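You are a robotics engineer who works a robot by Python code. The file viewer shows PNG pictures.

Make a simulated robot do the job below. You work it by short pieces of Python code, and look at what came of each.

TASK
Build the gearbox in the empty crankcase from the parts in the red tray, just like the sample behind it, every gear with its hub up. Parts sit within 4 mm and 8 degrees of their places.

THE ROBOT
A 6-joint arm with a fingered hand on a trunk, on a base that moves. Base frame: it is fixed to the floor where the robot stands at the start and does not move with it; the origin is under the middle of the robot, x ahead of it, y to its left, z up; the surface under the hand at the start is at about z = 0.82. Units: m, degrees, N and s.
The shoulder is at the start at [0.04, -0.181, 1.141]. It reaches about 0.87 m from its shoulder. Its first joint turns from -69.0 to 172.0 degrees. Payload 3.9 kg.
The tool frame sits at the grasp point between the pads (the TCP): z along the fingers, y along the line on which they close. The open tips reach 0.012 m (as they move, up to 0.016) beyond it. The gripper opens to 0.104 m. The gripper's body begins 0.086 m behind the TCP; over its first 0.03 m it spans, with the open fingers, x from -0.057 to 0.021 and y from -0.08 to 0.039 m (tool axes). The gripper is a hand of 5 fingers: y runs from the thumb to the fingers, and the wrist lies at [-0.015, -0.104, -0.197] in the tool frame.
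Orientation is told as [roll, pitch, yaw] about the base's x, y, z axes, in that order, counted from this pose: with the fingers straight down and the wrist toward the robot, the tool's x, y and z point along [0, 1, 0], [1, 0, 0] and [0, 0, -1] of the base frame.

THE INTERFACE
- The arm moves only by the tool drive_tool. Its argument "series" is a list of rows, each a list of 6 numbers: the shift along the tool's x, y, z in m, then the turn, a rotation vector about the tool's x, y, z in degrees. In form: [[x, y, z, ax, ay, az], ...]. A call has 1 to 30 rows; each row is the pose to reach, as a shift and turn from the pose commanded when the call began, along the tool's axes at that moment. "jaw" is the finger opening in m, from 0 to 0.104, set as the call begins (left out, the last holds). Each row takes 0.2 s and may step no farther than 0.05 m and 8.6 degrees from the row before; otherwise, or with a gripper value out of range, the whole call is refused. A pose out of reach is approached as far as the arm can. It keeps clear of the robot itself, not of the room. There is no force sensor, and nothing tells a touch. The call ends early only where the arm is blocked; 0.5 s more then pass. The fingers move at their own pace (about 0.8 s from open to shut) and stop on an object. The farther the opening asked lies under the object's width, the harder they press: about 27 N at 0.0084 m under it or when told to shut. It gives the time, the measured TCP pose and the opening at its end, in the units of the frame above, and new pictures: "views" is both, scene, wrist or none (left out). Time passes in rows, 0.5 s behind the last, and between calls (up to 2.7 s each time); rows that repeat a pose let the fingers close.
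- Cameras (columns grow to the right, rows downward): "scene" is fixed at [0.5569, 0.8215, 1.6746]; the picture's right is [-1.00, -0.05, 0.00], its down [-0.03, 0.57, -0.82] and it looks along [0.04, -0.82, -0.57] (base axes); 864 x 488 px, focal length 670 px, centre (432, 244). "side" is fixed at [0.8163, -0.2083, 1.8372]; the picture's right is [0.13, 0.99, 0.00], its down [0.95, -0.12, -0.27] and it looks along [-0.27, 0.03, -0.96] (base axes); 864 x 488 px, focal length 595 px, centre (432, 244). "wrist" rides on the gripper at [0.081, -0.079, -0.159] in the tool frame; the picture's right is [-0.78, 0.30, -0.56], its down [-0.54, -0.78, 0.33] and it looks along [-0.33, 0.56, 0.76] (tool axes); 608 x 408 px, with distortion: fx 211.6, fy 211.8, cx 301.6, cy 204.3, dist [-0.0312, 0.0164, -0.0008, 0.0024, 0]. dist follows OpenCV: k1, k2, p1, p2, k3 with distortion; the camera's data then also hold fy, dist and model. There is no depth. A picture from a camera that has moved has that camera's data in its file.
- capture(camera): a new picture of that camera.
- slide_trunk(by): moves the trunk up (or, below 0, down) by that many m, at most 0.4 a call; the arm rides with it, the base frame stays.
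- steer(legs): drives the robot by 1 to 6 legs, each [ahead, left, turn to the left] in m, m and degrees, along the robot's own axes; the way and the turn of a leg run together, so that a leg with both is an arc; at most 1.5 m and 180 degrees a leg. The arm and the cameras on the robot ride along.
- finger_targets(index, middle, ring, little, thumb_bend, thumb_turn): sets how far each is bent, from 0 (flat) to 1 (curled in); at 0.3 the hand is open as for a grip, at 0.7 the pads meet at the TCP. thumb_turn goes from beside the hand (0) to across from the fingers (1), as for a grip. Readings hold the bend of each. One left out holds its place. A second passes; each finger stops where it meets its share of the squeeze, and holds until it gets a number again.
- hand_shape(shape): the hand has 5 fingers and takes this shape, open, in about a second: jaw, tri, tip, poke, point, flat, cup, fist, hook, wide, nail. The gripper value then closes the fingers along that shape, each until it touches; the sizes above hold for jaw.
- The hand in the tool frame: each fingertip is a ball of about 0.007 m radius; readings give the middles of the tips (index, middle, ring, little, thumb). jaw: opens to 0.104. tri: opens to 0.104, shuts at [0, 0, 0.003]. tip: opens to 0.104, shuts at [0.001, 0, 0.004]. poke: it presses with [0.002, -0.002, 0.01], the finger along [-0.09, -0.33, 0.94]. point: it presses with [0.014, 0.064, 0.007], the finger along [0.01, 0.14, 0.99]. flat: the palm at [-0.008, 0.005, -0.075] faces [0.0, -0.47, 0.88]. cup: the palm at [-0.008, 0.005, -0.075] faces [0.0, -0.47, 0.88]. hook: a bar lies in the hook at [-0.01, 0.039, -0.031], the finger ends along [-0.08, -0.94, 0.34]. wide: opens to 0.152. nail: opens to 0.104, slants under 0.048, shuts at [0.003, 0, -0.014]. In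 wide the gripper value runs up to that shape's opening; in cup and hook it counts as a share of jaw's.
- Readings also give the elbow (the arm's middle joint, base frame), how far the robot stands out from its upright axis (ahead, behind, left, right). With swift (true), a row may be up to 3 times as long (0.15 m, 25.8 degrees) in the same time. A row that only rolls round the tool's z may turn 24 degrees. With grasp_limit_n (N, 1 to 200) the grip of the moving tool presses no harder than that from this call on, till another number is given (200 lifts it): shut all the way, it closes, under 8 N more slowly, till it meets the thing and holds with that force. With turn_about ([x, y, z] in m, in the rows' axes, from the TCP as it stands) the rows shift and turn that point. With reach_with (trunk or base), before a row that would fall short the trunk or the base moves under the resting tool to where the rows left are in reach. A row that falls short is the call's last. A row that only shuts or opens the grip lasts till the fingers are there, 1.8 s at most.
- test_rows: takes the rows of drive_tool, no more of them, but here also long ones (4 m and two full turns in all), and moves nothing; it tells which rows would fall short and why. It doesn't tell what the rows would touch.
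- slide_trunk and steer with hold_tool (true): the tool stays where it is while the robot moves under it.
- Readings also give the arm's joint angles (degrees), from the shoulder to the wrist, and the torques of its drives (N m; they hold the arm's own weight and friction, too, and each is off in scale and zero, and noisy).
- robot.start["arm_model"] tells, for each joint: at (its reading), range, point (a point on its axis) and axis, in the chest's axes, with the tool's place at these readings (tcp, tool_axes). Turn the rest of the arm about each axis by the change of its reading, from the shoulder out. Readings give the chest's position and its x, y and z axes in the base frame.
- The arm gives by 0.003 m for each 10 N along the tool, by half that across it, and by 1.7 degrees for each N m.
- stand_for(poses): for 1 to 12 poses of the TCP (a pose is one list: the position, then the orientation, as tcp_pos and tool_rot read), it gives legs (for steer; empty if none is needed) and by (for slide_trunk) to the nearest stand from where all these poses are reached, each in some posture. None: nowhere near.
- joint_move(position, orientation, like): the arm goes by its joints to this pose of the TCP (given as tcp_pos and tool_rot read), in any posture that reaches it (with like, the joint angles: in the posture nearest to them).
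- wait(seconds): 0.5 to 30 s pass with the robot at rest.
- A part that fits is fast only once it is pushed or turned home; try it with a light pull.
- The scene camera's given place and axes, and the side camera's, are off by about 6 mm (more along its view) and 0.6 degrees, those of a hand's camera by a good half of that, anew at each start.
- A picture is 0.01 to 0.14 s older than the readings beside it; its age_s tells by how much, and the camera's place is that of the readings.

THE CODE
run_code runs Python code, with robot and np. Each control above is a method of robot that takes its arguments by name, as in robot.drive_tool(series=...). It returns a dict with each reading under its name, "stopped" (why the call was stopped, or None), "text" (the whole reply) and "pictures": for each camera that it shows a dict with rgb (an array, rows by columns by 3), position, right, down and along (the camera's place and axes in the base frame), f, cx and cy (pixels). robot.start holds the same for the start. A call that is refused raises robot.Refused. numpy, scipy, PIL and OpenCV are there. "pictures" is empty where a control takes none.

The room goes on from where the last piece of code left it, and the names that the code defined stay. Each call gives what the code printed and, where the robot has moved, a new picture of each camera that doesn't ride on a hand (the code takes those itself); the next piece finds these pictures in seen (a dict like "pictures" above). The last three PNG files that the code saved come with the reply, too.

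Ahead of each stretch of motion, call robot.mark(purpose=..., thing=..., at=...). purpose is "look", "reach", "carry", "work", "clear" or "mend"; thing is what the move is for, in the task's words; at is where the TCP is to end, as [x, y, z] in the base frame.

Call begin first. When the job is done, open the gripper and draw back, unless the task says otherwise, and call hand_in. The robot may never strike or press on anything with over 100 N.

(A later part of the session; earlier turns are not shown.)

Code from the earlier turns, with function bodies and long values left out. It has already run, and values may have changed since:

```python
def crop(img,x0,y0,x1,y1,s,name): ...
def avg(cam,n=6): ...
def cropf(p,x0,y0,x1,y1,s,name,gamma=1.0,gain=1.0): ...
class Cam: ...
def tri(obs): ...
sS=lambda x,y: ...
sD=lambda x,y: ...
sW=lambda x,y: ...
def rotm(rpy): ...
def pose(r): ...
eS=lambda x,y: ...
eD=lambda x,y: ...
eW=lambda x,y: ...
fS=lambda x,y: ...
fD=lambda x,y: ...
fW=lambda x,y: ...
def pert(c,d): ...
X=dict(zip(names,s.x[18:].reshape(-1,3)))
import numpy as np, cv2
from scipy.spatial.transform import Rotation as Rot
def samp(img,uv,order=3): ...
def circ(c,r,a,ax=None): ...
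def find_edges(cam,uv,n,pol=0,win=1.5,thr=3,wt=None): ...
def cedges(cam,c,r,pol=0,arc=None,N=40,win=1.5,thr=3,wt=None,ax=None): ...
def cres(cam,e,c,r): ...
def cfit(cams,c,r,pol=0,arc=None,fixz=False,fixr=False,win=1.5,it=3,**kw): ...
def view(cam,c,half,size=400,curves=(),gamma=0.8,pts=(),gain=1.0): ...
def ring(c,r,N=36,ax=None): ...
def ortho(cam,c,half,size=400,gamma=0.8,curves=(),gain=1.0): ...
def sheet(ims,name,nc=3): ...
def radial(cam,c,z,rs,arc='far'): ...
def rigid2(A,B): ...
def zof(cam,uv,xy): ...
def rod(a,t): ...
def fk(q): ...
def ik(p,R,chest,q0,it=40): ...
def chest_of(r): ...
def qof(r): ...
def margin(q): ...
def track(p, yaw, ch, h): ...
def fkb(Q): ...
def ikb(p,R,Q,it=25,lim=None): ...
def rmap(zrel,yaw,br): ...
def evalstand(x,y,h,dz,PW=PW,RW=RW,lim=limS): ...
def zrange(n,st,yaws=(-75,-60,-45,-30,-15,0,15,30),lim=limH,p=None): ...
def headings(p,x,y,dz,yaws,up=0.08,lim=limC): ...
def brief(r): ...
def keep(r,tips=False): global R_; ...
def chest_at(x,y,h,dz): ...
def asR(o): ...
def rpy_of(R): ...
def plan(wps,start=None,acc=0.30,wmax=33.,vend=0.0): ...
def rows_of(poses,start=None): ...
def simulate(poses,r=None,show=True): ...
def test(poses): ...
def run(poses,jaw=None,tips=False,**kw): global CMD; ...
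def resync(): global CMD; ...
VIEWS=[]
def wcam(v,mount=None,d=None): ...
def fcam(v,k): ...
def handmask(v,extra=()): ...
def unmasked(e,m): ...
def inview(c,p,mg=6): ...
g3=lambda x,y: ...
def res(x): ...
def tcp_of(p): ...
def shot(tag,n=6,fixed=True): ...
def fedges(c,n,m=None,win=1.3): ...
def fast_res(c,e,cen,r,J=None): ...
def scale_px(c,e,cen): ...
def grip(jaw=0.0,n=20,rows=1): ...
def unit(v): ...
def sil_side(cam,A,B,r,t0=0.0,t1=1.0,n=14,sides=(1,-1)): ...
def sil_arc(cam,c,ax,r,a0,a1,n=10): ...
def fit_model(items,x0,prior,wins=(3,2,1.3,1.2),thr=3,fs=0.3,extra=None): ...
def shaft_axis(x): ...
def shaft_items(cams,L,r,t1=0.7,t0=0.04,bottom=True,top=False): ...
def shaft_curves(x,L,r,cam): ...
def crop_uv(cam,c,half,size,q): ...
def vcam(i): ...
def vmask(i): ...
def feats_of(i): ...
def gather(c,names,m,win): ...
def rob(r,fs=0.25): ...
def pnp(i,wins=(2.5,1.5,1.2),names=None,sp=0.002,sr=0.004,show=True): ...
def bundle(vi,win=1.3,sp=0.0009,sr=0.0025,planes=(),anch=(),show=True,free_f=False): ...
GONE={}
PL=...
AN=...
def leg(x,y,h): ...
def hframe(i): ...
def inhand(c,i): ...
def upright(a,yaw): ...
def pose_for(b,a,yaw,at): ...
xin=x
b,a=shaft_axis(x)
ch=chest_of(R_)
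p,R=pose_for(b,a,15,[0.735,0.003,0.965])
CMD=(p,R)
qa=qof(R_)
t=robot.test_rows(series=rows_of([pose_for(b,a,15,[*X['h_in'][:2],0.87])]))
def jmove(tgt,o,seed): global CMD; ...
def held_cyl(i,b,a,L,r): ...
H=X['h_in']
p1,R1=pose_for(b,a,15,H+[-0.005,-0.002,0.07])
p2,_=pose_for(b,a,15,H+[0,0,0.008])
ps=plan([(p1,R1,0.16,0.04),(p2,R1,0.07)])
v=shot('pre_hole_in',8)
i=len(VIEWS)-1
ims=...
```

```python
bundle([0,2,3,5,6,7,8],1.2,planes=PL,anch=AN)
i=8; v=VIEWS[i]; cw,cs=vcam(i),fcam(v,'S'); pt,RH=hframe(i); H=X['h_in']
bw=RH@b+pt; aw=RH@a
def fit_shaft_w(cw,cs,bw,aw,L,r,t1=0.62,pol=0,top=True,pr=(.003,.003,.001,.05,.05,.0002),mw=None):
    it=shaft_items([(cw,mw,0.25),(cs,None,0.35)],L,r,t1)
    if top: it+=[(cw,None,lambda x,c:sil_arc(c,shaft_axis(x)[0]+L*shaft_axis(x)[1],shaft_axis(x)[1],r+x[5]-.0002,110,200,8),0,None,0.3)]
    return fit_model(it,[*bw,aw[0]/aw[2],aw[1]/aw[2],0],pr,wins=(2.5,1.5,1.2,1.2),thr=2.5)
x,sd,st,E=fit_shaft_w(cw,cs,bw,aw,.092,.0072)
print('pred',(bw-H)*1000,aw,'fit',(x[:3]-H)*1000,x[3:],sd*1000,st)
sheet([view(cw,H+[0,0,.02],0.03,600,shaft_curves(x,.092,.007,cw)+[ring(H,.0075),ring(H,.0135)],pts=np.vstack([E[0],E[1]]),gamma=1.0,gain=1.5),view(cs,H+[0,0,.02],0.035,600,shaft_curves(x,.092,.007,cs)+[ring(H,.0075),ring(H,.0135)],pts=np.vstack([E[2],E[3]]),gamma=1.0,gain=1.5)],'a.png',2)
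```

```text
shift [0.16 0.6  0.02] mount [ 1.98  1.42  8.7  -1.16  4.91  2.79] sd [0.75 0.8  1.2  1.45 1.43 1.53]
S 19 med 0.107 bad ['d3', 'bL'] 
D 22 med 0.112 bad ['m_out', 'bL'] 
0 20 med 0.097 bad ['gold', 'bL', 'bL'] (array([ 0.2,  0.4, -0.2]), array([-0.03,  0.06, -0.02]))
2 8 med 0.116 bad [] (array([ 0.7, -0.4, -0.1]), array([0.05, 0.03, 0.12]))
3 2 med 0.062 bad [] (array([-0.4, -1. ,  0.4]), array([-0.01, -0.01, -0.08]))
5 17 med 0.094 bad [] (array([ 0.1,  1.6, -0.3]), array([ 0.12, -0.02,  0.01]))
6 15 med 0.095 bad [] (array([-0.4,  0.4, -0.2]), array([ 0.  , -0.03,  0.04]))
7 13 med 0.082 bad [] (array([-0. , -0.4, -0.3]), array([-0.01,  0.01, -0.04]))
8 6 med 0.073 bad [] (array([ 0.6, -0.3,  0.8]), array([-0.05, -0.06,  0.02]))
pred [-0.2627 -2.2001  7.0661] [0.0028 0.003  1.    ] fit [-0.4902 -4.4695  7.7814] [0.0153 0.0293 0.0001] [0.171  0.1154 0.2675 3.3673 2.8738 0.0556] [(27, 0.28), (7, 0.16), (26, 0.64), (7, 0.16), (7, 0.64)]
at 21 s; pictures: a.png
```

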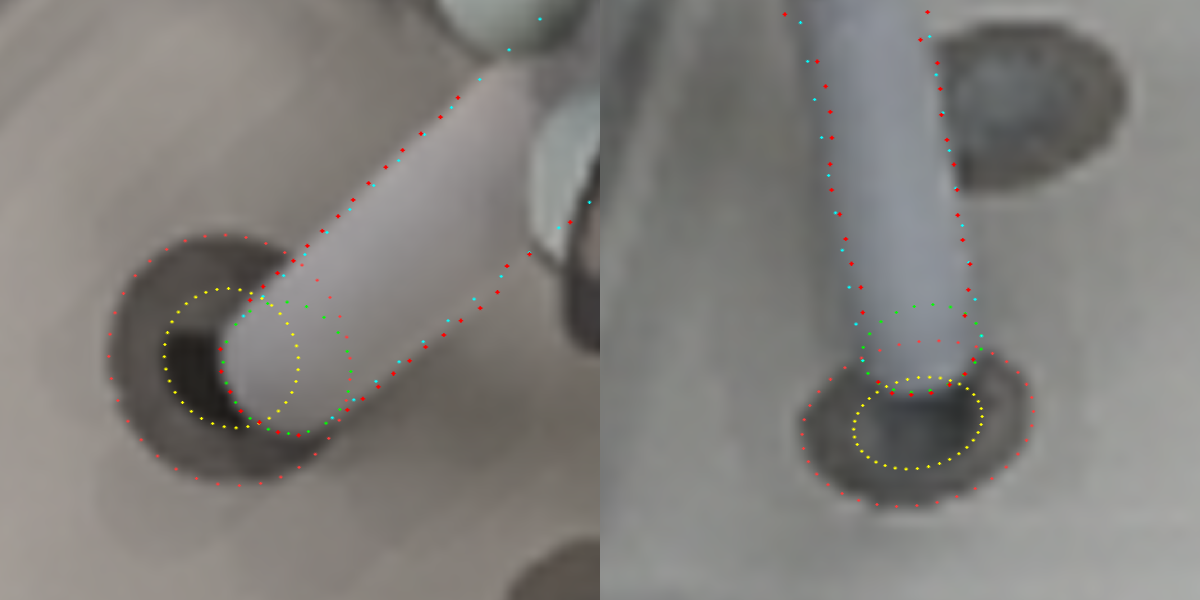

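```python
def corr(i,bw,aw,to,gain_rot=1.0):
    """commanded pose that brings the held part's point bw (axis aw), as seen in view i, to 'to' and plumb"""
    pt,Rt=vcam(i).tcp; aw=unit(aw); k=np.cross(aw,[0,0,1.]); Rc=Rot.from_rotvec(k*gain_rot).as_matrix()
    newpt=np.asarray(to)+Rc@(pt-bw); return CMD[0]+(newpt-pt),Rc@CMD[1]
bw,aw=shaft_axis(x); b,a=RH.T@(bw-pt),RH.T@aw
p2,R2=corr(i,bw,aw,H+[0,0,0.002]); print(p2-CMD[0])
run(plan([(p2,R2,0.02)]))
v=shot('over_hole_in',8); i=len(VIEWS)-1; v['held']=held_cyl(i,b,a,.092,.009); v['d']=VIEWS[i-1]['d'].copy(); pnp(i)
cw,cs=vcam(i),fcam(v,'S'); pt,RH=hframe(i); bw=RH@b+pt; aw=RH@a
x,sd,st,E=fit_shaft_w(cw,cs,bw,aw,.092,.0072)
print('pred',(bw-H)*1000,aw,'fit',(x[:3]-H)*1000,x[3:],sd*1000,st)
sheet([view(cw,H+[0,0,.012],0.025,600,shaft_curves(x,.092,.007,cw)+[ring(H,.0075),ring(H,.0135)],gamma=1.0,gain=1.5),view(cs,H+[0,0,.012],0.03,600,shaft_curves(x,.092,.007,cs)+[ring(H,.0075),ring(H,.0135)],gamma=1.0,gain=1.5)],'a.png',2)
```

```text
[-0.0008  0.002  -0.006 ]
t 21.4 tcp [0.7789, 0.0255, 0.9503] [9.5, -7.1, 14.4] w 0.0029 stop None q [29.2, 28.0, 75.0, 17.2, -60.9, 24.1] base [0.0179, -0.0295, 42.0] chest z 1.3079
  off cmd mm [-1.  -1.1  0.1] deg [-0.02  0.33  0.01]
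  view 9 over_hole_in settled [0.7814 0.026  0.9503] [ 9.41 -7.18 14.39] off cmd mm [ 1.5 -0.5  0. ]
  pnp 9 mm [-0.88 -0.   -1.09] deg [-0.01 -0.03  0.02] sd [0.24 0.2  0.32] {'h_kick': (32, 0.07), 'h_out': (20, 0.11), 'h_in': (24, 0.14), 'h_rod': (32, 0.08), 'h_drum': (32, 0.07), 'h_dB': (32, 0.12)}
pred [0.8234 0.6463 1.8248] [ 0.0008 -0.0013  1.    ] fit [0.6654 0.5789 2.4326] [-0.0085 -0.0035  0.0002] [0.1589 0.1124 0.2686 3.4707 2.9558 0.0508] [(27, 0.15), (7, 0.27), (26, 0.49), (7, 0.16), (6, 0.64)]
at 21 s; pictures: scene, side, a.png
```

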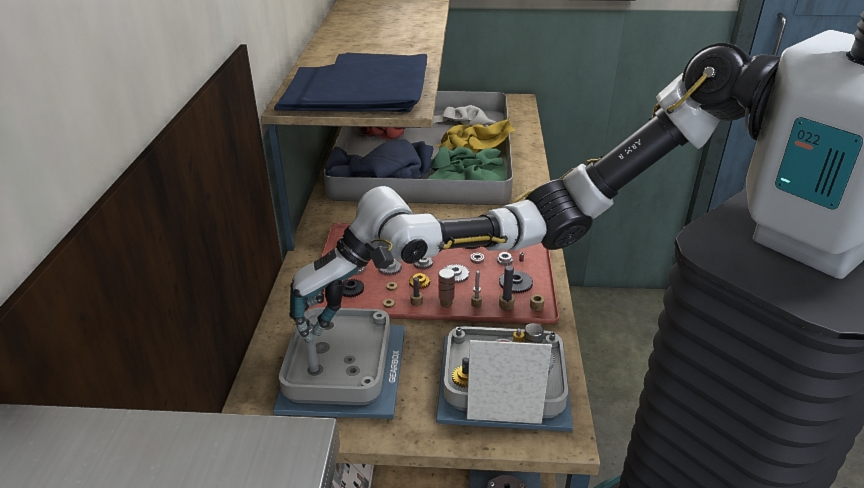

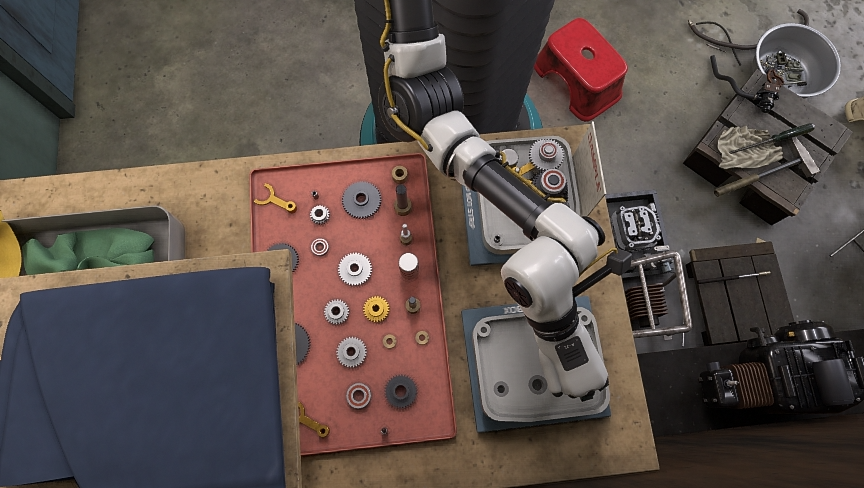

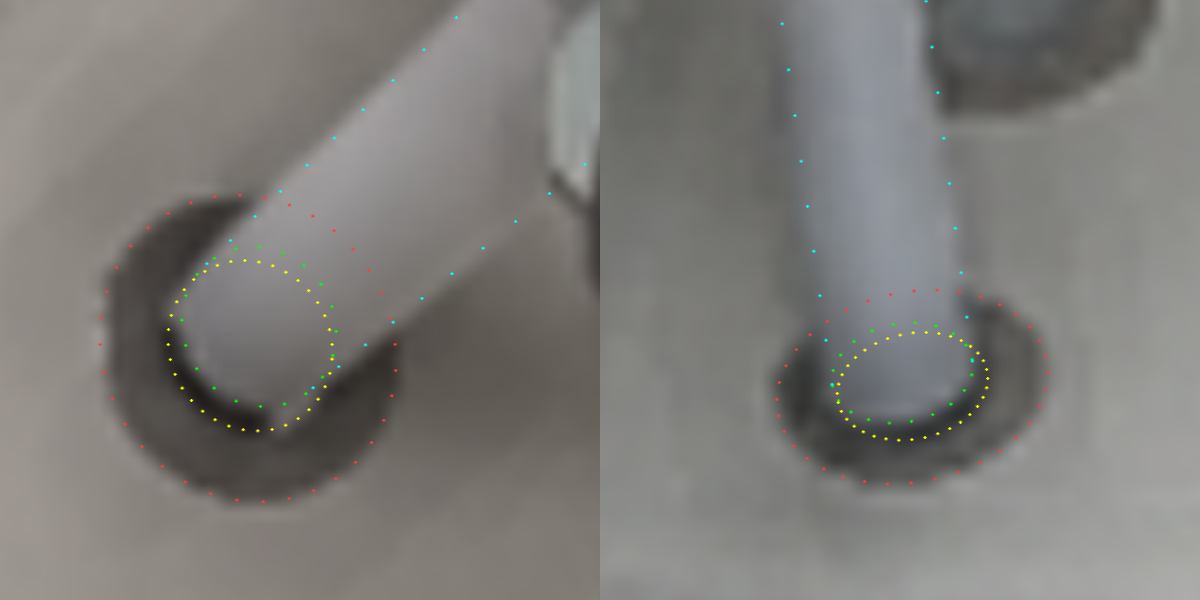

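```python
bw,aw=shaft_axis(x); b,a=RH.T@(bw-pt),RH.T@aw
d=np.array([-0.0007,-0.0006,0])
run(plan([(CMD[0]+d+[0,0,-0.0007],None,0.005),(CMD[0]+d+[0,0,-0.0065],None,0.008)]),tips=True)
def check_shaft(tag,H,L,r,rh,t1=0.62):
    v=shot(tag,8); i=len(VIEWS)-1; v['held']=held_cyl(i,b,a,L,r+.002); pnp(i)
    cw,cs=vcam(i),fcam(v,'S'); pt,RH=hframe(i); bw=RH@b+pt; aw=RH@a
    x=np.r_[bw,aw[0]/aw[2],aw[1]/aw[2],0]; print('pred',(bw-H)*1000,aw)
    sheet([view(cw,H+[0,0,.035],0.045,600,shaft_curves(x,L,r,cw)+[ring(H,rh),ring(H,rh+.006)],gamma=1.0,gain=1.4),view(cs,H+[0,0,.035],0.05,600,shaft_curves(x,L,r,cs)+[ring(H,rh),ring(H,rh+.006)],gamma=1.0,gain=1.4)],'a.png',2)
    return i,cw,cs,bw,aw
i,cw,cs,bw,aw=check_shaft('enter_in',H,.092,.007,.0075)
```

```text
t 22.9 tcp [0.7795, 0.0249, 0.9429] [9.5, -7.1, 14.4] w 0.0029 stop None q [28.8, 27.7, 74.6, 16.9, -60.0, 24.1] base [0.0179, -0.0295, 42.0] chest z 1.308
bend [0.65, 0.72, 1.0, 1.0, 0.71, 1.0] tips [[0.0106, 0.0115, 0.0041], [-0.0113, 0.0014, 0.0006], [-0.0244, -0.0047, -0.065], [-0.037, -0.0053, -0.0709], [-0.0023, 0.0002, -0.0001]]
  off cmd mm [ 0.3 -1.1 -0.8] deg [-0.02  0.33  0.01]
  view 10 enter_in settled [0.7797 0.0264 0.9427] [ 9.42 -7.1  14.37] off cmd mm [ 0.5  0.4 -1. ]
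  pnp 10 mm [-0.64 -0.09 -0.78] deg [-0.03 -0.05 -0.  ] sd [0.22 0.18 0.3 ] {'h_kick': (32, 0.08), 'h_out': (16, 0.09), 'h_in': (23, 0.09), 'h_rod': (32, 0.11), 'h_drum': (32, 0.06), 'h_dB': (32, 0.18)}
pred [-0.884   0.7924 -4.813 ] [-0.0076 -0.0029  1.    ]
at 23 s; pictures: scene, side, a.png
```

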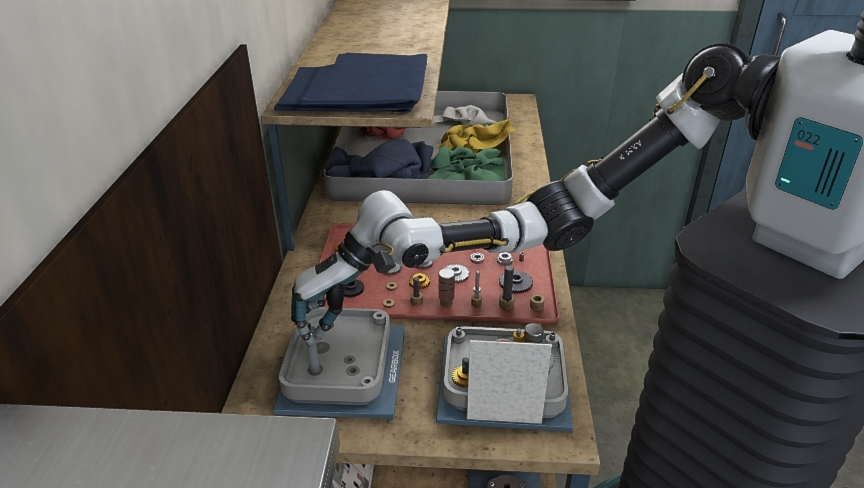

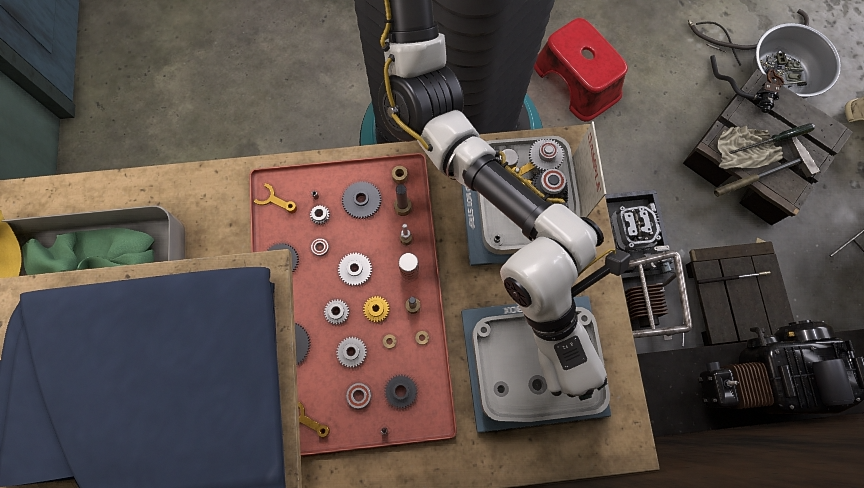

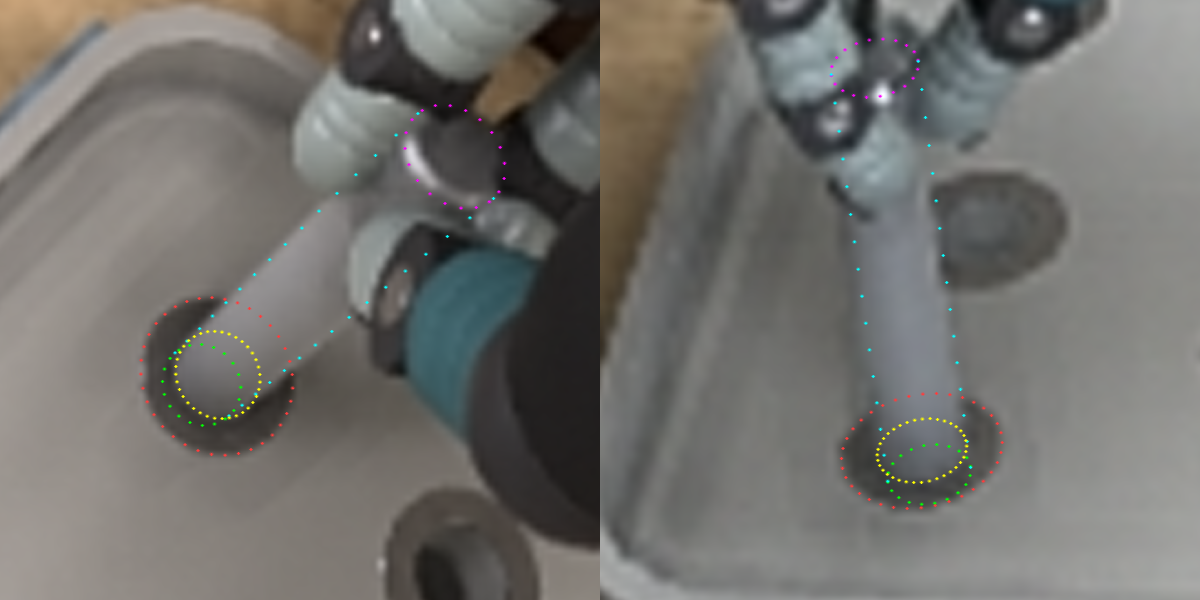

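```python
run(plan([(CMD[0]+[0.0005,-0.0004,-0.0115],None,0.015)]),tips=True)
i,cw,cs,bw,aw=check_shaft('home_in',H,.092,.007,.0075)
```

```text
t 24.0 tcp [0.7798, 0.0245, 0.9342] [9.5, -7.2, 14.4] w 0.0031 stop None q [28.7, 27.2, 72.8, 16.7, -58.2, 23.7] base [0.0179, -0.0295, 42.0] chest z 1.309
bend [0.66, 0.72, 1.0, 1.0, 0.71, 1.0] tips [[0.0106, 0.0115, 0.0041], [-0.0108, 0.001, 0.0013], [-0.0244, -0.0047, -0.065], [-0.037, -0.0053, -0.0709], [-0.0018, 0.0007, -0.001]]
  off cmd mm [ 0.1 -1.1  2. ] deg [0.   0.24 0.01]
  view 11 home_in settled [0.7814 0.0261 0.9317] [ 9.41 -7.26 14.23] off cmd mm [ 1.6  0.5 -0.5]
  pnp 11 mm [-1.71  0.26  0.26] deg [-0.05 -0.12  0.14] sd [0.19 0.16 0.31] {'h_kick': (32, 0.06), 'h_out': (13, 0.09), 'h_in': (16, 0.11), 'h_rod': (32, 0.12), 'h_drum': (32, 0.08), 'h_dB': (32, 0.18)}
pred [  0.0302   0.84   -14.7326] [-0.0115 -0.0029  0.9999]
at 24 s; pictures: scene, side, a.png
```

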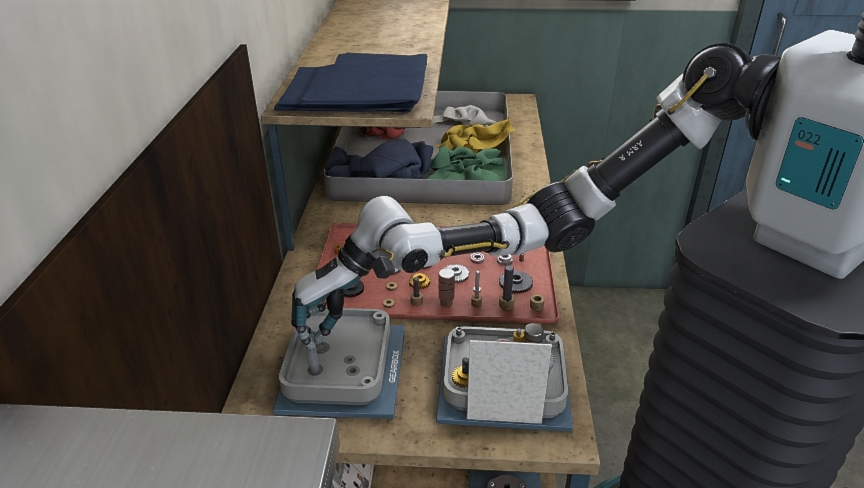

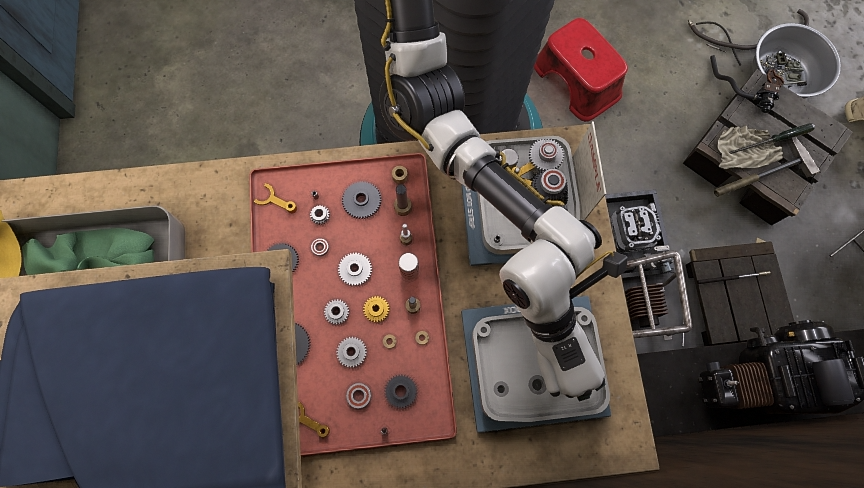

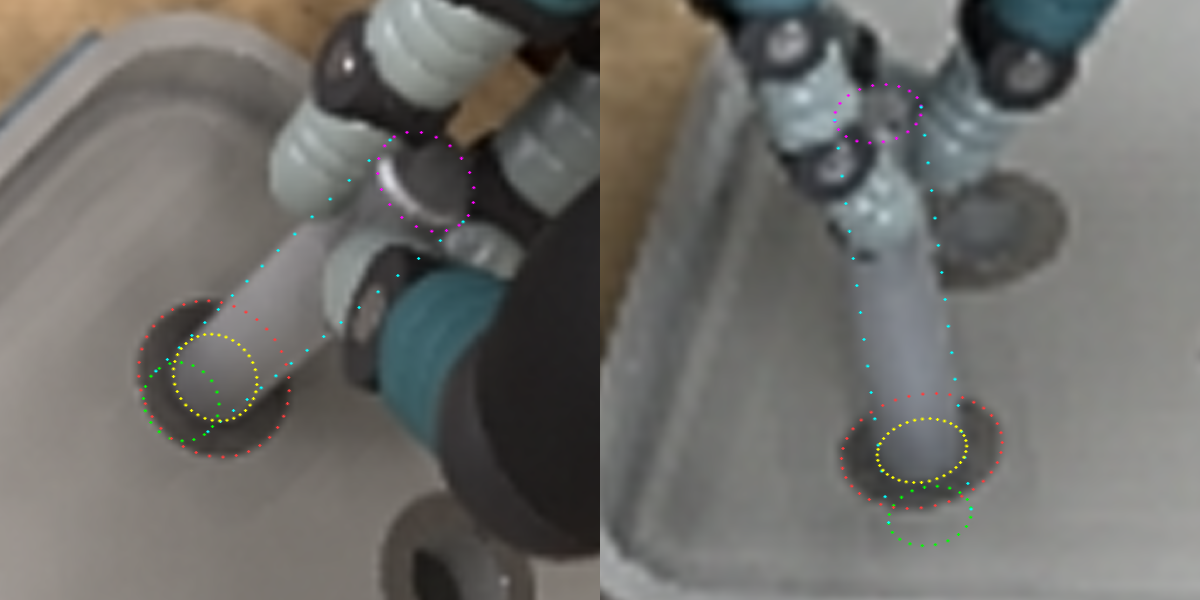

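```python
c0,c5=vcam(0),vcam(5); cS_,cD_=fcam(VIEWS[0],'S'),fcam(VIEWS[0],'D')
print('shelf bottom corner',tri([(c5,(305,43.5)),(cS_,(432,127)),(c0,(434.5,146))]))
print('bracket',tri([(c5,(331,72)),(c0,(439,159))]))
print('shelf top corner',tri([(cS_,(433,121)),(cD_,(291,249))]),'edge',cS_.onz(np.array([[261,116.],[448,5]]),1.153))
col=r'''
BOX={'shelf':([0.60,-1.6,1.125],[0.96,-0.335,1.205]),'bracket':([0.63,-0.39,1.10],[0.96,-0.35,1.13]),'post':([0.91,-0.39,0.8],[0.96,-0.34,1.13]),'wall':([0.93,-2,0],[1.2,2,2]),
'sample':([0.36,-0.07,0.8],[0.58,0.10,0.90]),'sample2':([0.39,-0.04,0.8],[0.55,0.085,0.942]),'sign':([0.41,0.09,0.8],[0.54,0.105,1.005]),'bin':([0.37,-1.1,0.8],[0.88,-0.56,0.92]),'table':([0.325,-1.3,0.7],[0.95,0.17,0.84])}
HS=np.array([[0,0.02,-0.02,.022],[0,-0.025,-0.025,.018],[-0.03,0.02,-0.04,.026],[0.005,0.035,-0.05,.02],[-0.015,0.02,-0.085,.038],[0,-0.045,-0.07,.02],[-0.015,-0.02,-0.11,.04],[-0.015,-0.05,-0.14,.04],[0.081,-0.079,-0.159,.025],[0.04,-0.075,-0.16,.015]])
def spheres(p,R,q,ch):
    tp,tR,P,A=fk(q); P=P@ch[1].T+ch[0]; A=A@ch[1].T; W=P[4]; W2=P[3]+A[3]*((W-P[3])@A[3]); E=P[2]
    S=[np.r_[p+R@h[:3],h[3]] for h in HS]+[np.r_[W,.055],np.r_[W+A[5]*.04,.042],np.r_[W2,.05],np.r_[E,.065]]
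    S+=[np.r_[P[3]+(W2-P[3])*t,.04 if t<0.3 else .032] for t in (0,.25,.5,.75)]+[np.r_[(E+P[3])/2,.05]]+[np.r_[P[1]+(E-P[1])*t,.045] for t in (.5,.75)]
    return np.array(S)
def clearance(poses,ch=None,q=None,hang=None,show=True):
    ch=chest_of(R_) if ch is None else ch; q=qof(R_) if q is None else q; best={};Q=[];E=[]
    for j,(p,R) in enumerate(poses):
        q,e,P=ik(p,R,ch,q); Q.append(q); E.append(e); S=spheres(p,R,q,ch)
        if hang: S=np.vstack([S,np.r_[p+R@[0,0,hang[0]],hang[1]]])
        for n,(lo,hi) in BOX.items():
            d=np.linalg.norm(np.maximum(0,np.maximum(np.array(lo)-S[:,:3],S[:,:3]-np.array(hi))),axis=1)-S[:,3]
            if n=='table': d[:3]=1; d[-1]=1 if hang else d[-1]
            if d.min()<best.get(n,(9,))[0]: best[n]=(round(float(d.min()),3),j,int(d.argmin()))
    Q=np.array(Q)
    if show: print('rows',len(poses),'err',round(max(E),4),'qmin',np.round(Q.min(0)),'qmax',np.round(Q.max(0)),'qend',np.round(Q[-1]),'near',{k:v for k,v in best.items() if v[0]<0.04})
    return Q[-1]
def turned(p,R,q,x,y,h,hang=None,show=True):
    """tool pose and chest after a base move from the present stand, with a clearance check on the way"""
    bx,by,bh=R_['robot x, y, heading']; c0=chest_of(R_); best={}
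    for t in np.linspace(0,1,7):
        Rz=Rot.from_euler('z',(h-bh)*t,degrees=True).as_matrix(); o=np.array([bx+(x-bx)*t,by+(y-by)*t,0]); f=lambda v:o+Rz@(v-[bx,by,0])
        ch=(f(c0[0]),Rz@c0[1]); pp,RR=f(p),Rz@R; S=spheres(pp,RR,q,ch)
        if hang: S=np.vstack([S,np.r_[pp+RR@[0,0,hang[0]],hang[1]]])
        for n,(lo,hi) in BOX.items():
            d=np.linalg.norm(np.maximum(0,np.maximum(np.array(lo)-S[:,:3],S[:,:3]-np.array(hi))),axis=1)-S[:,3]
            if d.min()<best.get(n,(9,))[0]: best[n]=(round(float(d.min()),3),round(float(t),2),int(d.argmin()))
    if show: print('turn ->',np.round(pp,3),np.round(rpy_of(RR),1),'near',{k:v for k,v in best.items() if v[0]<0.04})
    return pp,RR,ch
def steer_to(x,y,h):
    r=keep(robot.steer(legs=[leg(x,y,h)])); resync(); return r
'''
open('col.py','w').write(col); exec(col)
p,R=CMD
ps=plan([(p+[0,0,0.045],None,0.1,0.02),([0.70,0.01,1.01],15,0.2,0.05),([0.63,0.02,1.02],22,0.2)])
q=clearance(ps)
for h in (14,18,22):
    pp,RR,ch2=turned(*ps[-1],q,0.02,-0.03,h)
    for yw in (-20,0):
        ps2=plan([([0.47,-0.207,0.965],yw,0.18,0.04),([0.455,-0.205,0.90],yw,0.08)],start=(pp,RR)); q2=clearance(ps2,ch2,q); print('   elbow robot',np.round(fk(q2)[2][2],2))
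```

```text
shelf bottom corner (array([ 0.6081, -0.344 ,  1.1413]), [array([ 0.1, -0.3]), array([-0. ,  0.2]), array([0.2, 0.1])])
bracket (array([ 0.6322, -0.384 ,  1.1258]), [array([ 0.3, -0.8]), array([-0.4,  0.4])])
shelf top corner (array([ 0.6068, -0.3412,  1.155 ]), [array([-0.4,  0.2]), array([-0.2, -0.7])]) edge [[ 0.9399 -0.3599  1.153 ]
 [ 0.5956 -1.1488  1.153 ]]
rows 9 err 0.0 qmin [ 18.  27.  73.  13. -95.  24.] qmax [ 29.  29. 113.  18. -58.  26.] qend [ 18.  27. 113.  14. -95.  26.] near {}
turn -> [ 0.584 -0.274  1.02 ] [ 0.  0. -6.] near {'shelf': (0.011, 1.0, 4), 'bracket': (0.028, 1.0, 4)}
rows 10 err 0.0 qmin [ -6.  -4. 114. -23. -99.  26.] qmax [ 17.  26. 125.  12. -83.  29.] qend [ -6.  -4. 121. -23. -83.  29.] near {'shelf': (0.015, 0, 4), 'bracket': (0.033, 0, 4)}
   elbow robot [ 0.03 -0.16 -0.33]
rows 10 err 0.0 qmin [ -9.   7. 114.  -4. -95.  17.] qmax [ 16.  27. 130.  14. -81.  26.] qend [ -9.   7. 126.  -4. -81.  17.] near {'shelf': (0.015, 0, 4), 'bracket': (0.033, 0, 4)}
   elbow robot [ 0.02 -0.22 -0.33]
turn -> [ 0.599 -0.234  1.02 ] [ 0.  0. -2.] near {}
rows 10 err 0.0 qmin [-10.   2. 115. -20. -99.  27.] qmax [ 16.  27. 128.  13. -84.  36.] qend [-10.   2. 124. -20. -84.  36.] near {}
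   elbow robot [ 0.01 -0.19 -0.33]
rows 10 err 0.0 qmin [-14.  14. 115.  -2. -95.  26.] qmax [ 16.  27. 132.  14. -79.  30.] qend [-14.  14. 128.  -2. -79.  26.] near {}
   elbow robot [-0.01 -0.26 -0.32]
turn -> [ 0.612 -0.193  1.02 ] [0. 0. 2.] near {}
rows 10 err 0.0 qmin [-14.   9. 115. -17. -99.  27.] qmax [ 16.  27. 131.  13. -86.  44.] qend [-14.   9. 127. -17. -86.  44.] near {}
   elbow robot [-0.01 -0.23 -0.32]
rows 10 err 0.0 qmin [-20.  22. 115.  -0. -95.  27.] qmax [ 16.  32. 135.  14. -77.  41.] qend [-20.  22. 130.  -0. -77.  36.] near {}
   elbow robot [-0.04 -0.3  -0.3 ]
at 24 s; pictures: none, as the robot has not moved
```

```python
robot.mark(purpose='clear',thing='bright input shaft',at=[0.64,0.02,1.02])
p,R=CMD
ps=[(p,R)]*2+plan([(p+[0,0,0.05],None,0.09,0.02),([0.70,0.01,1.015],15,0.2,0.05),([0.63,0.02,1.02],22,0.2)])
run(ps,jaw=0.05,tips=True)
v=shot('after_in',6); i=len(VIEWS)-1; pnp(i)
def stand_fit(i,H,L,r,depth=0.016,use=('S','D','W'),t0=0.3):
    v=VIEWS[i]; cams=[]
    for k in use: cams.append((vcam(i),vmask(i),0.25) if k=='W' else (fcam(v,k),None,0.35))
    it=shaft_items(cams,L,r,0.95,t0,False,True)
    x,sd,st,E=fit_model(it,[H[0],H[1],H[2]-depth,0,0,0],[.0004,.0004,.002,.05,.05,.0003],wins=(3,2,1.3,1.2),thr=2.5)
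    b,a=shaft_axis(x); print('top',b+L*a,'off mm',np.round((b+L*a-H)*1000,2),'tilt',np.round(np.degrees(x[3:5]),2),'r',round(r+x[5],4),st)
    sheet([view(c,H+[0,0,L/2-depth/2],0.05,400,shaft_curves(x,L,r,c),gamma=1,gain=1.3) for c,m,sg in cams],'a.png',len(cams))
    return x
x=stand_fit(i,X['h_in'],.092,.007)
```

```text
t 27.5 tcp [0.6292, 0.0216, 1.0217] [0.1, 0.2, 21.9] w 0.0513 stop None q [18.4, 26.2, 113.6, 13.2, -96.3, 25.5] base [0.0179, -0.0295, 42.0] chest z 1.3089
bend [0.51, 0.51, 0.95, 0.96, 0.52, 1.0] tips [[0.0089, 0.0322, 0.0035], [-0.009, 0.0317, 0.0041], [-0.0251, -0.0077, -0.0566], [-0.0363, -0.008, -0.0617], [0.0, -0.034, 0.0033]]
  off cmd mm [-0.8  1.6  1.7] deg [ 0.02  0.22 -0.1 ]
  view 12 after_in settled [0.6294 0.021  1.0206] [ 0.15  0.34 21.85] off cmd mm [-0.6  1.   0.6]
  pnp 12 mm [-0.65  0.94  0.54] deg [-0.06 -0.08 -0.01] sd [0.17 0.08 0.17] {'h_rod': (32, 0.07), 'h_drum': (32, 0.1), 'h_dB': (32, 0.1), 'd4': (32, 0.12), 's3': (32, 0.11), 'gold': (32, 0.12), 'ringA': (32, 0.18), 'ringB': (32, 0.1), 'm_out': (32, 0.24), 'bL': (29, 0.09)}
top [0.7916 0.0292 0.9384] off mm [-0.34  0.52 74.15] tilt [-0.39  0.24] r 0.0074 [(28, 0.44), (7, 0.36), (21, 0.55), (9, 0.47), (0, None), (0, None)]
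at 27 s; pictures: scene, side, a.png
```

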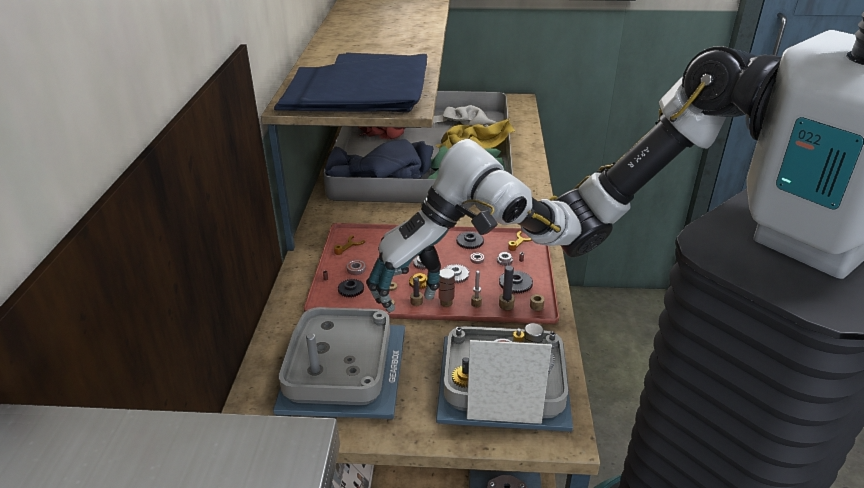

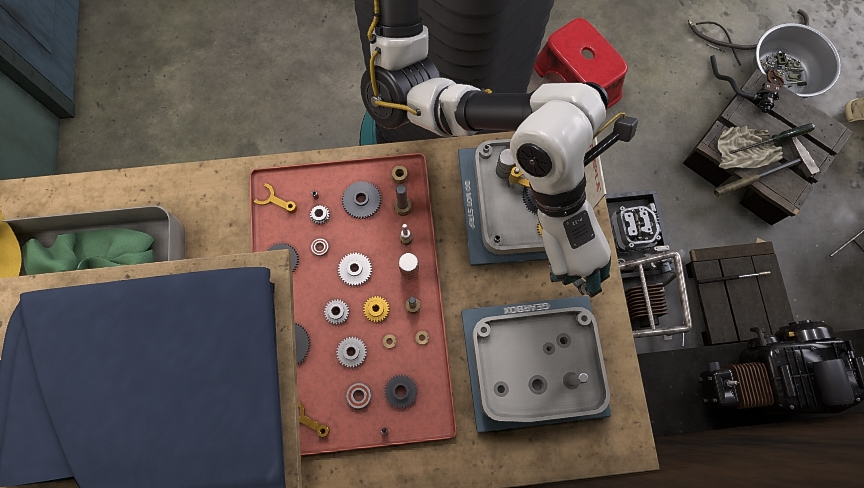

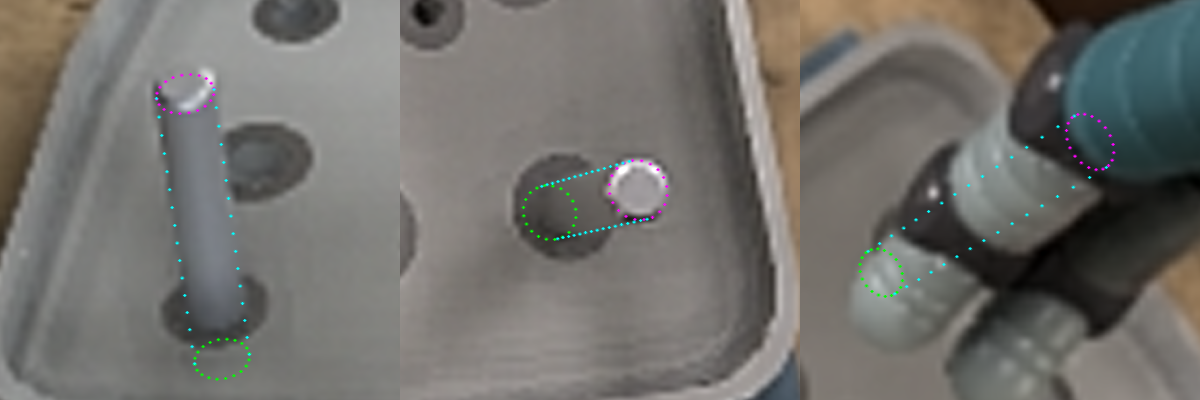

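```python
robot.mark(purpose='reach',thing='dark output shaft',at=[0.455,-0.205,0.902])
steer_to(0.02,-0.03,22)
T=X['out_top']; print(T)
ps=plan([([0.475,-0.203,0.985],2,0.18,0.05),([T[0]-0.001,T[1],0.938],2,0.08)]); clearance(ps); run(ps,jaw=0.04)
v=shot('pre_out',6); i=len(VIEWS)-1; pnp(i)
def tray_shaft(i,n,L,r,use='WS',t0=0.3,half=0.05):
    v=VIEWS[i]; cams=[(vcam(i),vmask(i),0.25) if k=='W' else (fcam(VIEWS[0],k),None,0.35) for k in use]
    T=X[n]; x,sd,st,E=fit_model(shaft_items(cams,L,r,0.95,t0,False,True),[T[0],T[1],0.8216,0,0,0],[.002,.002,.002,.001,.001,.0005],wins=(2.5,1.5,1.2),thr=2.5)
    b,a=shaft_axis(x); print('top',b+L*a,'was',T,'r',round(r+x[5],4),st)
    sheet([view(c,T-[0,0,L*.3],half,400,shaft_curves(x,L,r,c),gamma=1,gain=1.3) for c,m,sg in cams],'a.png',len(cams))
    return b+L*a
T=tray_shaft(i,'out_top',.092,.0085,'WSD')
```

```text
t 29.1 tcp [0.6124, -0.1863, 1.0224] [0.1, 0.3, 2.2] w 0.0513 stop None q [18.5, 26.2, 113.6, 13.2, -96.4, 25.5] base [0.0214, -0.0302, 22.4] chest z 1.3087
[ 0.4556 -0.2036  0.9133]
rows 9 err 0.0 qmin [-20.  27. 115.   5. -96.  27.] qmax [ 17.  36. 138.  15. -82.  43.] qend [-20.  30. 136.   5. -82.  40.] near {}
t 32.0 tcp [0.4553, -0.2033, 0.938] [0.1, 0.2, 2.2] w 0.0409 stop None q [-18.9, 28.6, 136.5, 5.1, -83.5, 38.8] base [0.0214, -0.0302, 22.5] chest z 1.3078
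  off cmd mm [0.7 0.3 0. ] deg [0.09 0.2  0.2 ]
  view 13 pre_out settled [ 0.4564 -0.2022  0.9367] [0.06 0.13 2.08] off cmd mm [ 1.8  1.4 -1.3]
  pnp 13 mm [-0.62  0.18  0.21] deg [-0.02  0.08  0.01] sd [0.12 0.21 0.19] {'h_kick': (32, 0.05), 'h_out': (32, 0.07), 'h_in': (30, 0.08), 'h_rod': (32, 0.07), 'h_drum': (32, 0.08), 'h_dA': (32, 0.16), 'd2': (32, 0.14), 'd4': (26, 0.13), 's1': (32, 0.09), 'ringA': (21, 0.06), 'ringB': (32, 0.09), 'fk1': (32, 0.06), 'bL': (17, 0.29)}
top [ 0.4556 -0.2041  0.914 ] was [ 0.4556 -0.2036  0.9133] r 0.0087 [(22, 0.16), (9, 0.23), (28, 0.42), (9, 0.33), (25, 0.13), (9, 0.51)]
at 32 s; pictures: scene, side, a.png
```

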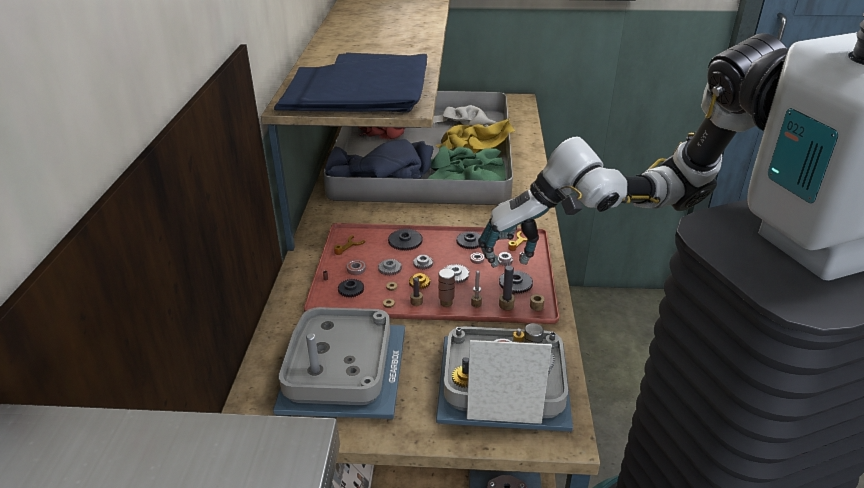

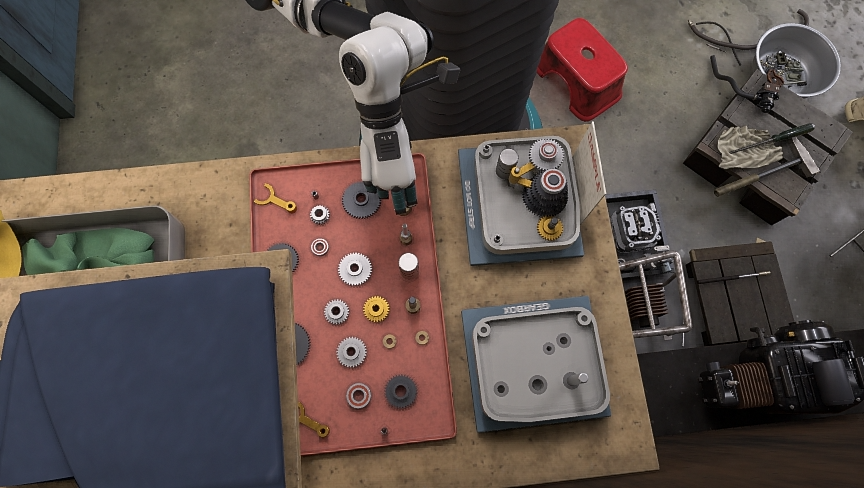

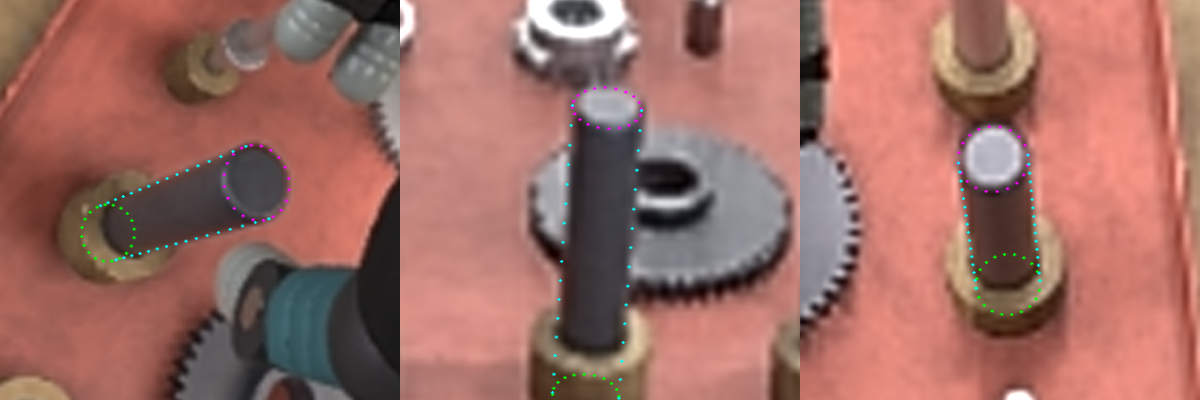

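```python
def goto_real(i,tgt):
    """commanded position that puts the real TCP (as located in view i) at tgt"""
    return CMD[0]+np.asarray(tgt)-vcam(i).tcp[0]
g=goto_real(i,[T[0]-0.001,T[1],0.903]); print(g-CMD[0])
run(plan([([g[0],g[1],CMD[0][2]-0.012],None,0.06,0.01),(g,None,0.06)]))
GONE['out_top']=len(VIEWS)
grip(0.009,20)
v=shot('grip_out',6); i=len(VIEWS)-1; pnp(i)
x,sd,st,E=fit_model(shaft_items([(vcam(i),None,0.25),(fcam(v,'S'),None,0.35)],.092,.0086,0.65,0.28,False,False)+[(vcam(i),None,lambda x,c:sil_arc(c,shaft_axis(x)[0]+.092*shaft_axis(x)[1],shaft_axis(x)[1],.0084,0,360,16),0,None,0.4)],[T[0],T[1],0.822,0,0,0],[.001,.001,.001,.05,.05,.0002]); print(x,st)
sheet([view(c,T-[0,0,.03],0.05,500,shaft_curves(x,.092,.0085,c),gamma=1,gain=1.3) for c in (vcam(i),fcam(v,'S'))],'a.png',2)
```

```text
[-0.0012 -0.0021 -0.0339]
t 33.1 tcp [0.4543, -0.2049, 0.9035] [0.1, 0.1, 2.2] w 0.0409 stop None q [-21.0, 24.7, 131.7, 2.1, -77.0, 36.4] base [0.0214, -0.0302, 22.5] chest z 1.3078
  off cmd mm [ 0.9  0.8 -0.6] deg [0.1 0.1 0.2]
t 34.6 tcp [0.4544, -0.2051, 0.9037] [0.1, 0.0, 2.2] w 0.0144 stop None q [-21.0, 24.7, 131.8, 2.0, -77.0, 36.4] base [0.0214, -0.0302, 22.5] chest z 1.3078
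bend [0.66, 0.67, 0.98, 0.99, 0.65, 1.0] tips [[0.0093, 0.0137, 0.003], [-0.009, 0.0123, 0.0029], [-0.0254, -0.0073, -0.0605], [-0.0356, -0.0074, -0.0657], [0.0015, -0.0107, 0.0018]]
  view 14 grip_out settled [ 0.455  -0.2048  0.9028] [-0.04  0.08  2.04] off cmd mm [ 1.6  0.8 -1.2]
  pnp 14 mm [-0.91  0.59 -0.14] deg [ 0.09  0.16 -0.01] sd [0.12 0.21 0.19] {'h_rod': (32, 0.07), 'h_dA': (30, 0.13), 'd2': (22, 0.08), 'd4': (28, 0.13), 's1': (32, 0.08), 'ringA': (32, 0.13), 'ringB': (32, 0.16), 'fk1': (32, 0.1), 'bL': (29, 0.29)}
[ 0.4547 -0.2033  0.8237  0.0398  0.0082  0.0001] [(23, 0.22), (23, 0.3), (13, 0.59)]
at 35 s; pictures: scene, side, a.png
```

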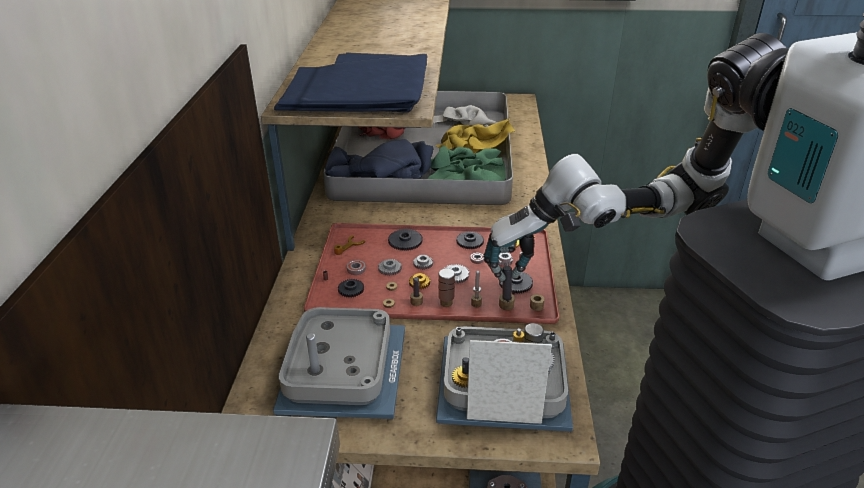

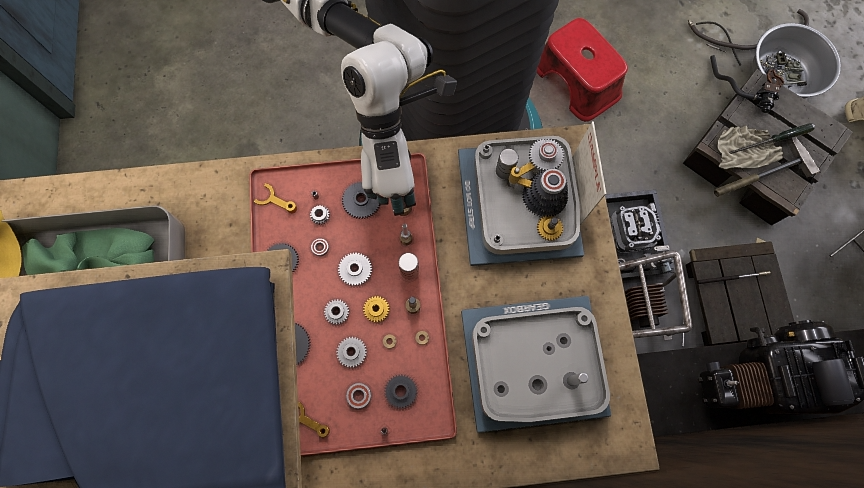

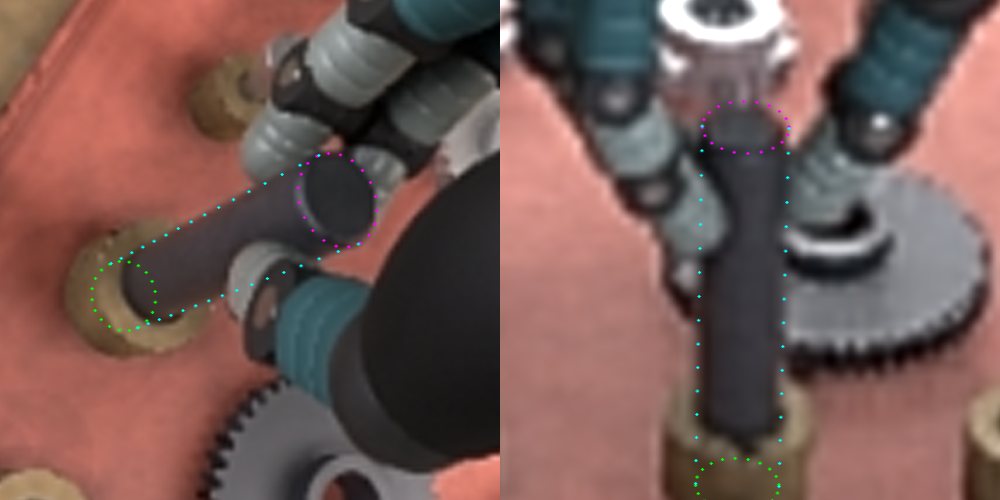

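```python
robot.mark(purpose='carry',thing='dark output shaft',at=[0.788,-0.0255,0.929])
p=CMD[0]
ps=plan([(p+[0,0,0.04],None,0.05,0.012),([0.50,-0.17,0.985],2,0.15,0.04),([0.62,-0.18,1.02],0,0.18)])
q=clearance(ps,hang=(0.075,0.012)); turned(*ps[-1],q,0.02,-0.03,38,hang=(0.075,0.012))
run(ps,tips=True)
v=shot('lift_out',6); i=len(VIEWS)-1
pt,RH=hframe(i-1); b,a=RH.T@(shaft_axis(x)[0]-pt),RH.T@shaft_axis(x)[1]
v['held']=held_cyl(i,b,a,.092,.012); pnp(i)
def fit_held_shaft(i,b,a,L,r,t1=0.65,pr=(.005,.005,.002,.08,.08,.0002),wins=(4,2.5,1.3,1.2),top=(0,360)):
    cw,cs=inhand(vcam(i),i),inhand(fcam(VIEWS[i],'S'),i)
    it=shaft_items([(cw,None,0.25),(cs,None,0.45)],L,r,t1)
    if top: it+=[(cw,None,lambda x,c:sil_arc(c,shaft_axis(x)[0]+L*shaft_axis(x)[1],shaft_axis(x)[1],r+x[5]-.0002,top[0],top[1],14),0,None,0.45)]
    x,sd,st,E=fit_model(it,[*b,a[0]/a[2],a[1]/a[2],0],pr,wins=wins,thr=2.5)
    b2,a2=shaft_axis(x); print('in hand: foot',np.round(b2*1000,2),'moved',np.round((b2-b)*1000,2),'tilt',np.round(np.degrees(x[3:5]),2),'r',round(r+x[5],4),st)
    sheet([view(c,b2+0.5*L*a2,0.055,450,shaft_curves(x,L,r,c),gamma=1,gain=1.3) for c in (cw,cs)],'a.png',2)
    return b2,a2
b,a=fit_held_shaft(i,b,a,.092,.0086)
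```

```text
rows 12 err 0.0 qmin [-21.  21. 110.   3. -97.  25.] qmax [ 20.  31. 137.   9. -78.  41.] qend [ 20.  23. 110.   9. -96.  25.] near {}
turn -> [ 0.637 -0.014  1.02 ] [ 0.   0.  15.5] near {}
t 38.3 tcp [0.6218, -0.1818, 1.0203] [0.1, 0.0, -0.1] w 0.0134 stop None q [20.2, 23.0, 111.4, 8.8, -96.3, 25.3] base [0.0214, -0.0302, 22.5] chest z 1.3086
bend [0.65, 0.67, 1.0, 1.0, 0.65, 1.0] tips [[0.0084, 0.0126, 0.0044], [-0.0085, 0.0113, 0.0032], [-0.0258, -0.0039, -0.0652], [-0.0372, -0.0061, -0.0717], [0.0007, -0.0114, 0.0027]]
  off cmd mm [ 1.8 -1.8  0.3] deg [ 0.1 -0.  -0.1]
  view 15 lift_out settled [ 0.6201 -0.1818  1.0179] [ 0.14 -0.04 -0.2 ] off cmd mm [ 0.1 -1.8 -2.1]
  pnp 15 mm [0.54 1.95 1.24] deg [-0.07  0.   -0.03] sd [0.22 0.21 0.1 ] {'h_kick': (32, 0.08), 'h_out': (32, 0.06), 'h_in': (26, 0.08), 'h_rod': (32, 0.09), 'h_drum': (32, 0.04), 'h_dA': (32, 0.11), 'h_dB': (32, 0.08), 'd1': (14, 0.19), 'd3': (32, 0.08), 's2': (24, 0.08), 's4': (32, 0.14), 'gold': (32, 0.08), 'ringB': (32, 0.08)}
in hand: foot [ -1.04   0.89 -79.28] moved [-2.    0.03 -0.31] tilt [3.51 0.68] r 0.0086 [(23, 0.15), (7, 0.45), (28, 0.27), (7, 0.23), (14, 0.59)]
at 38 s; pictures: scene, side, a.png
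```

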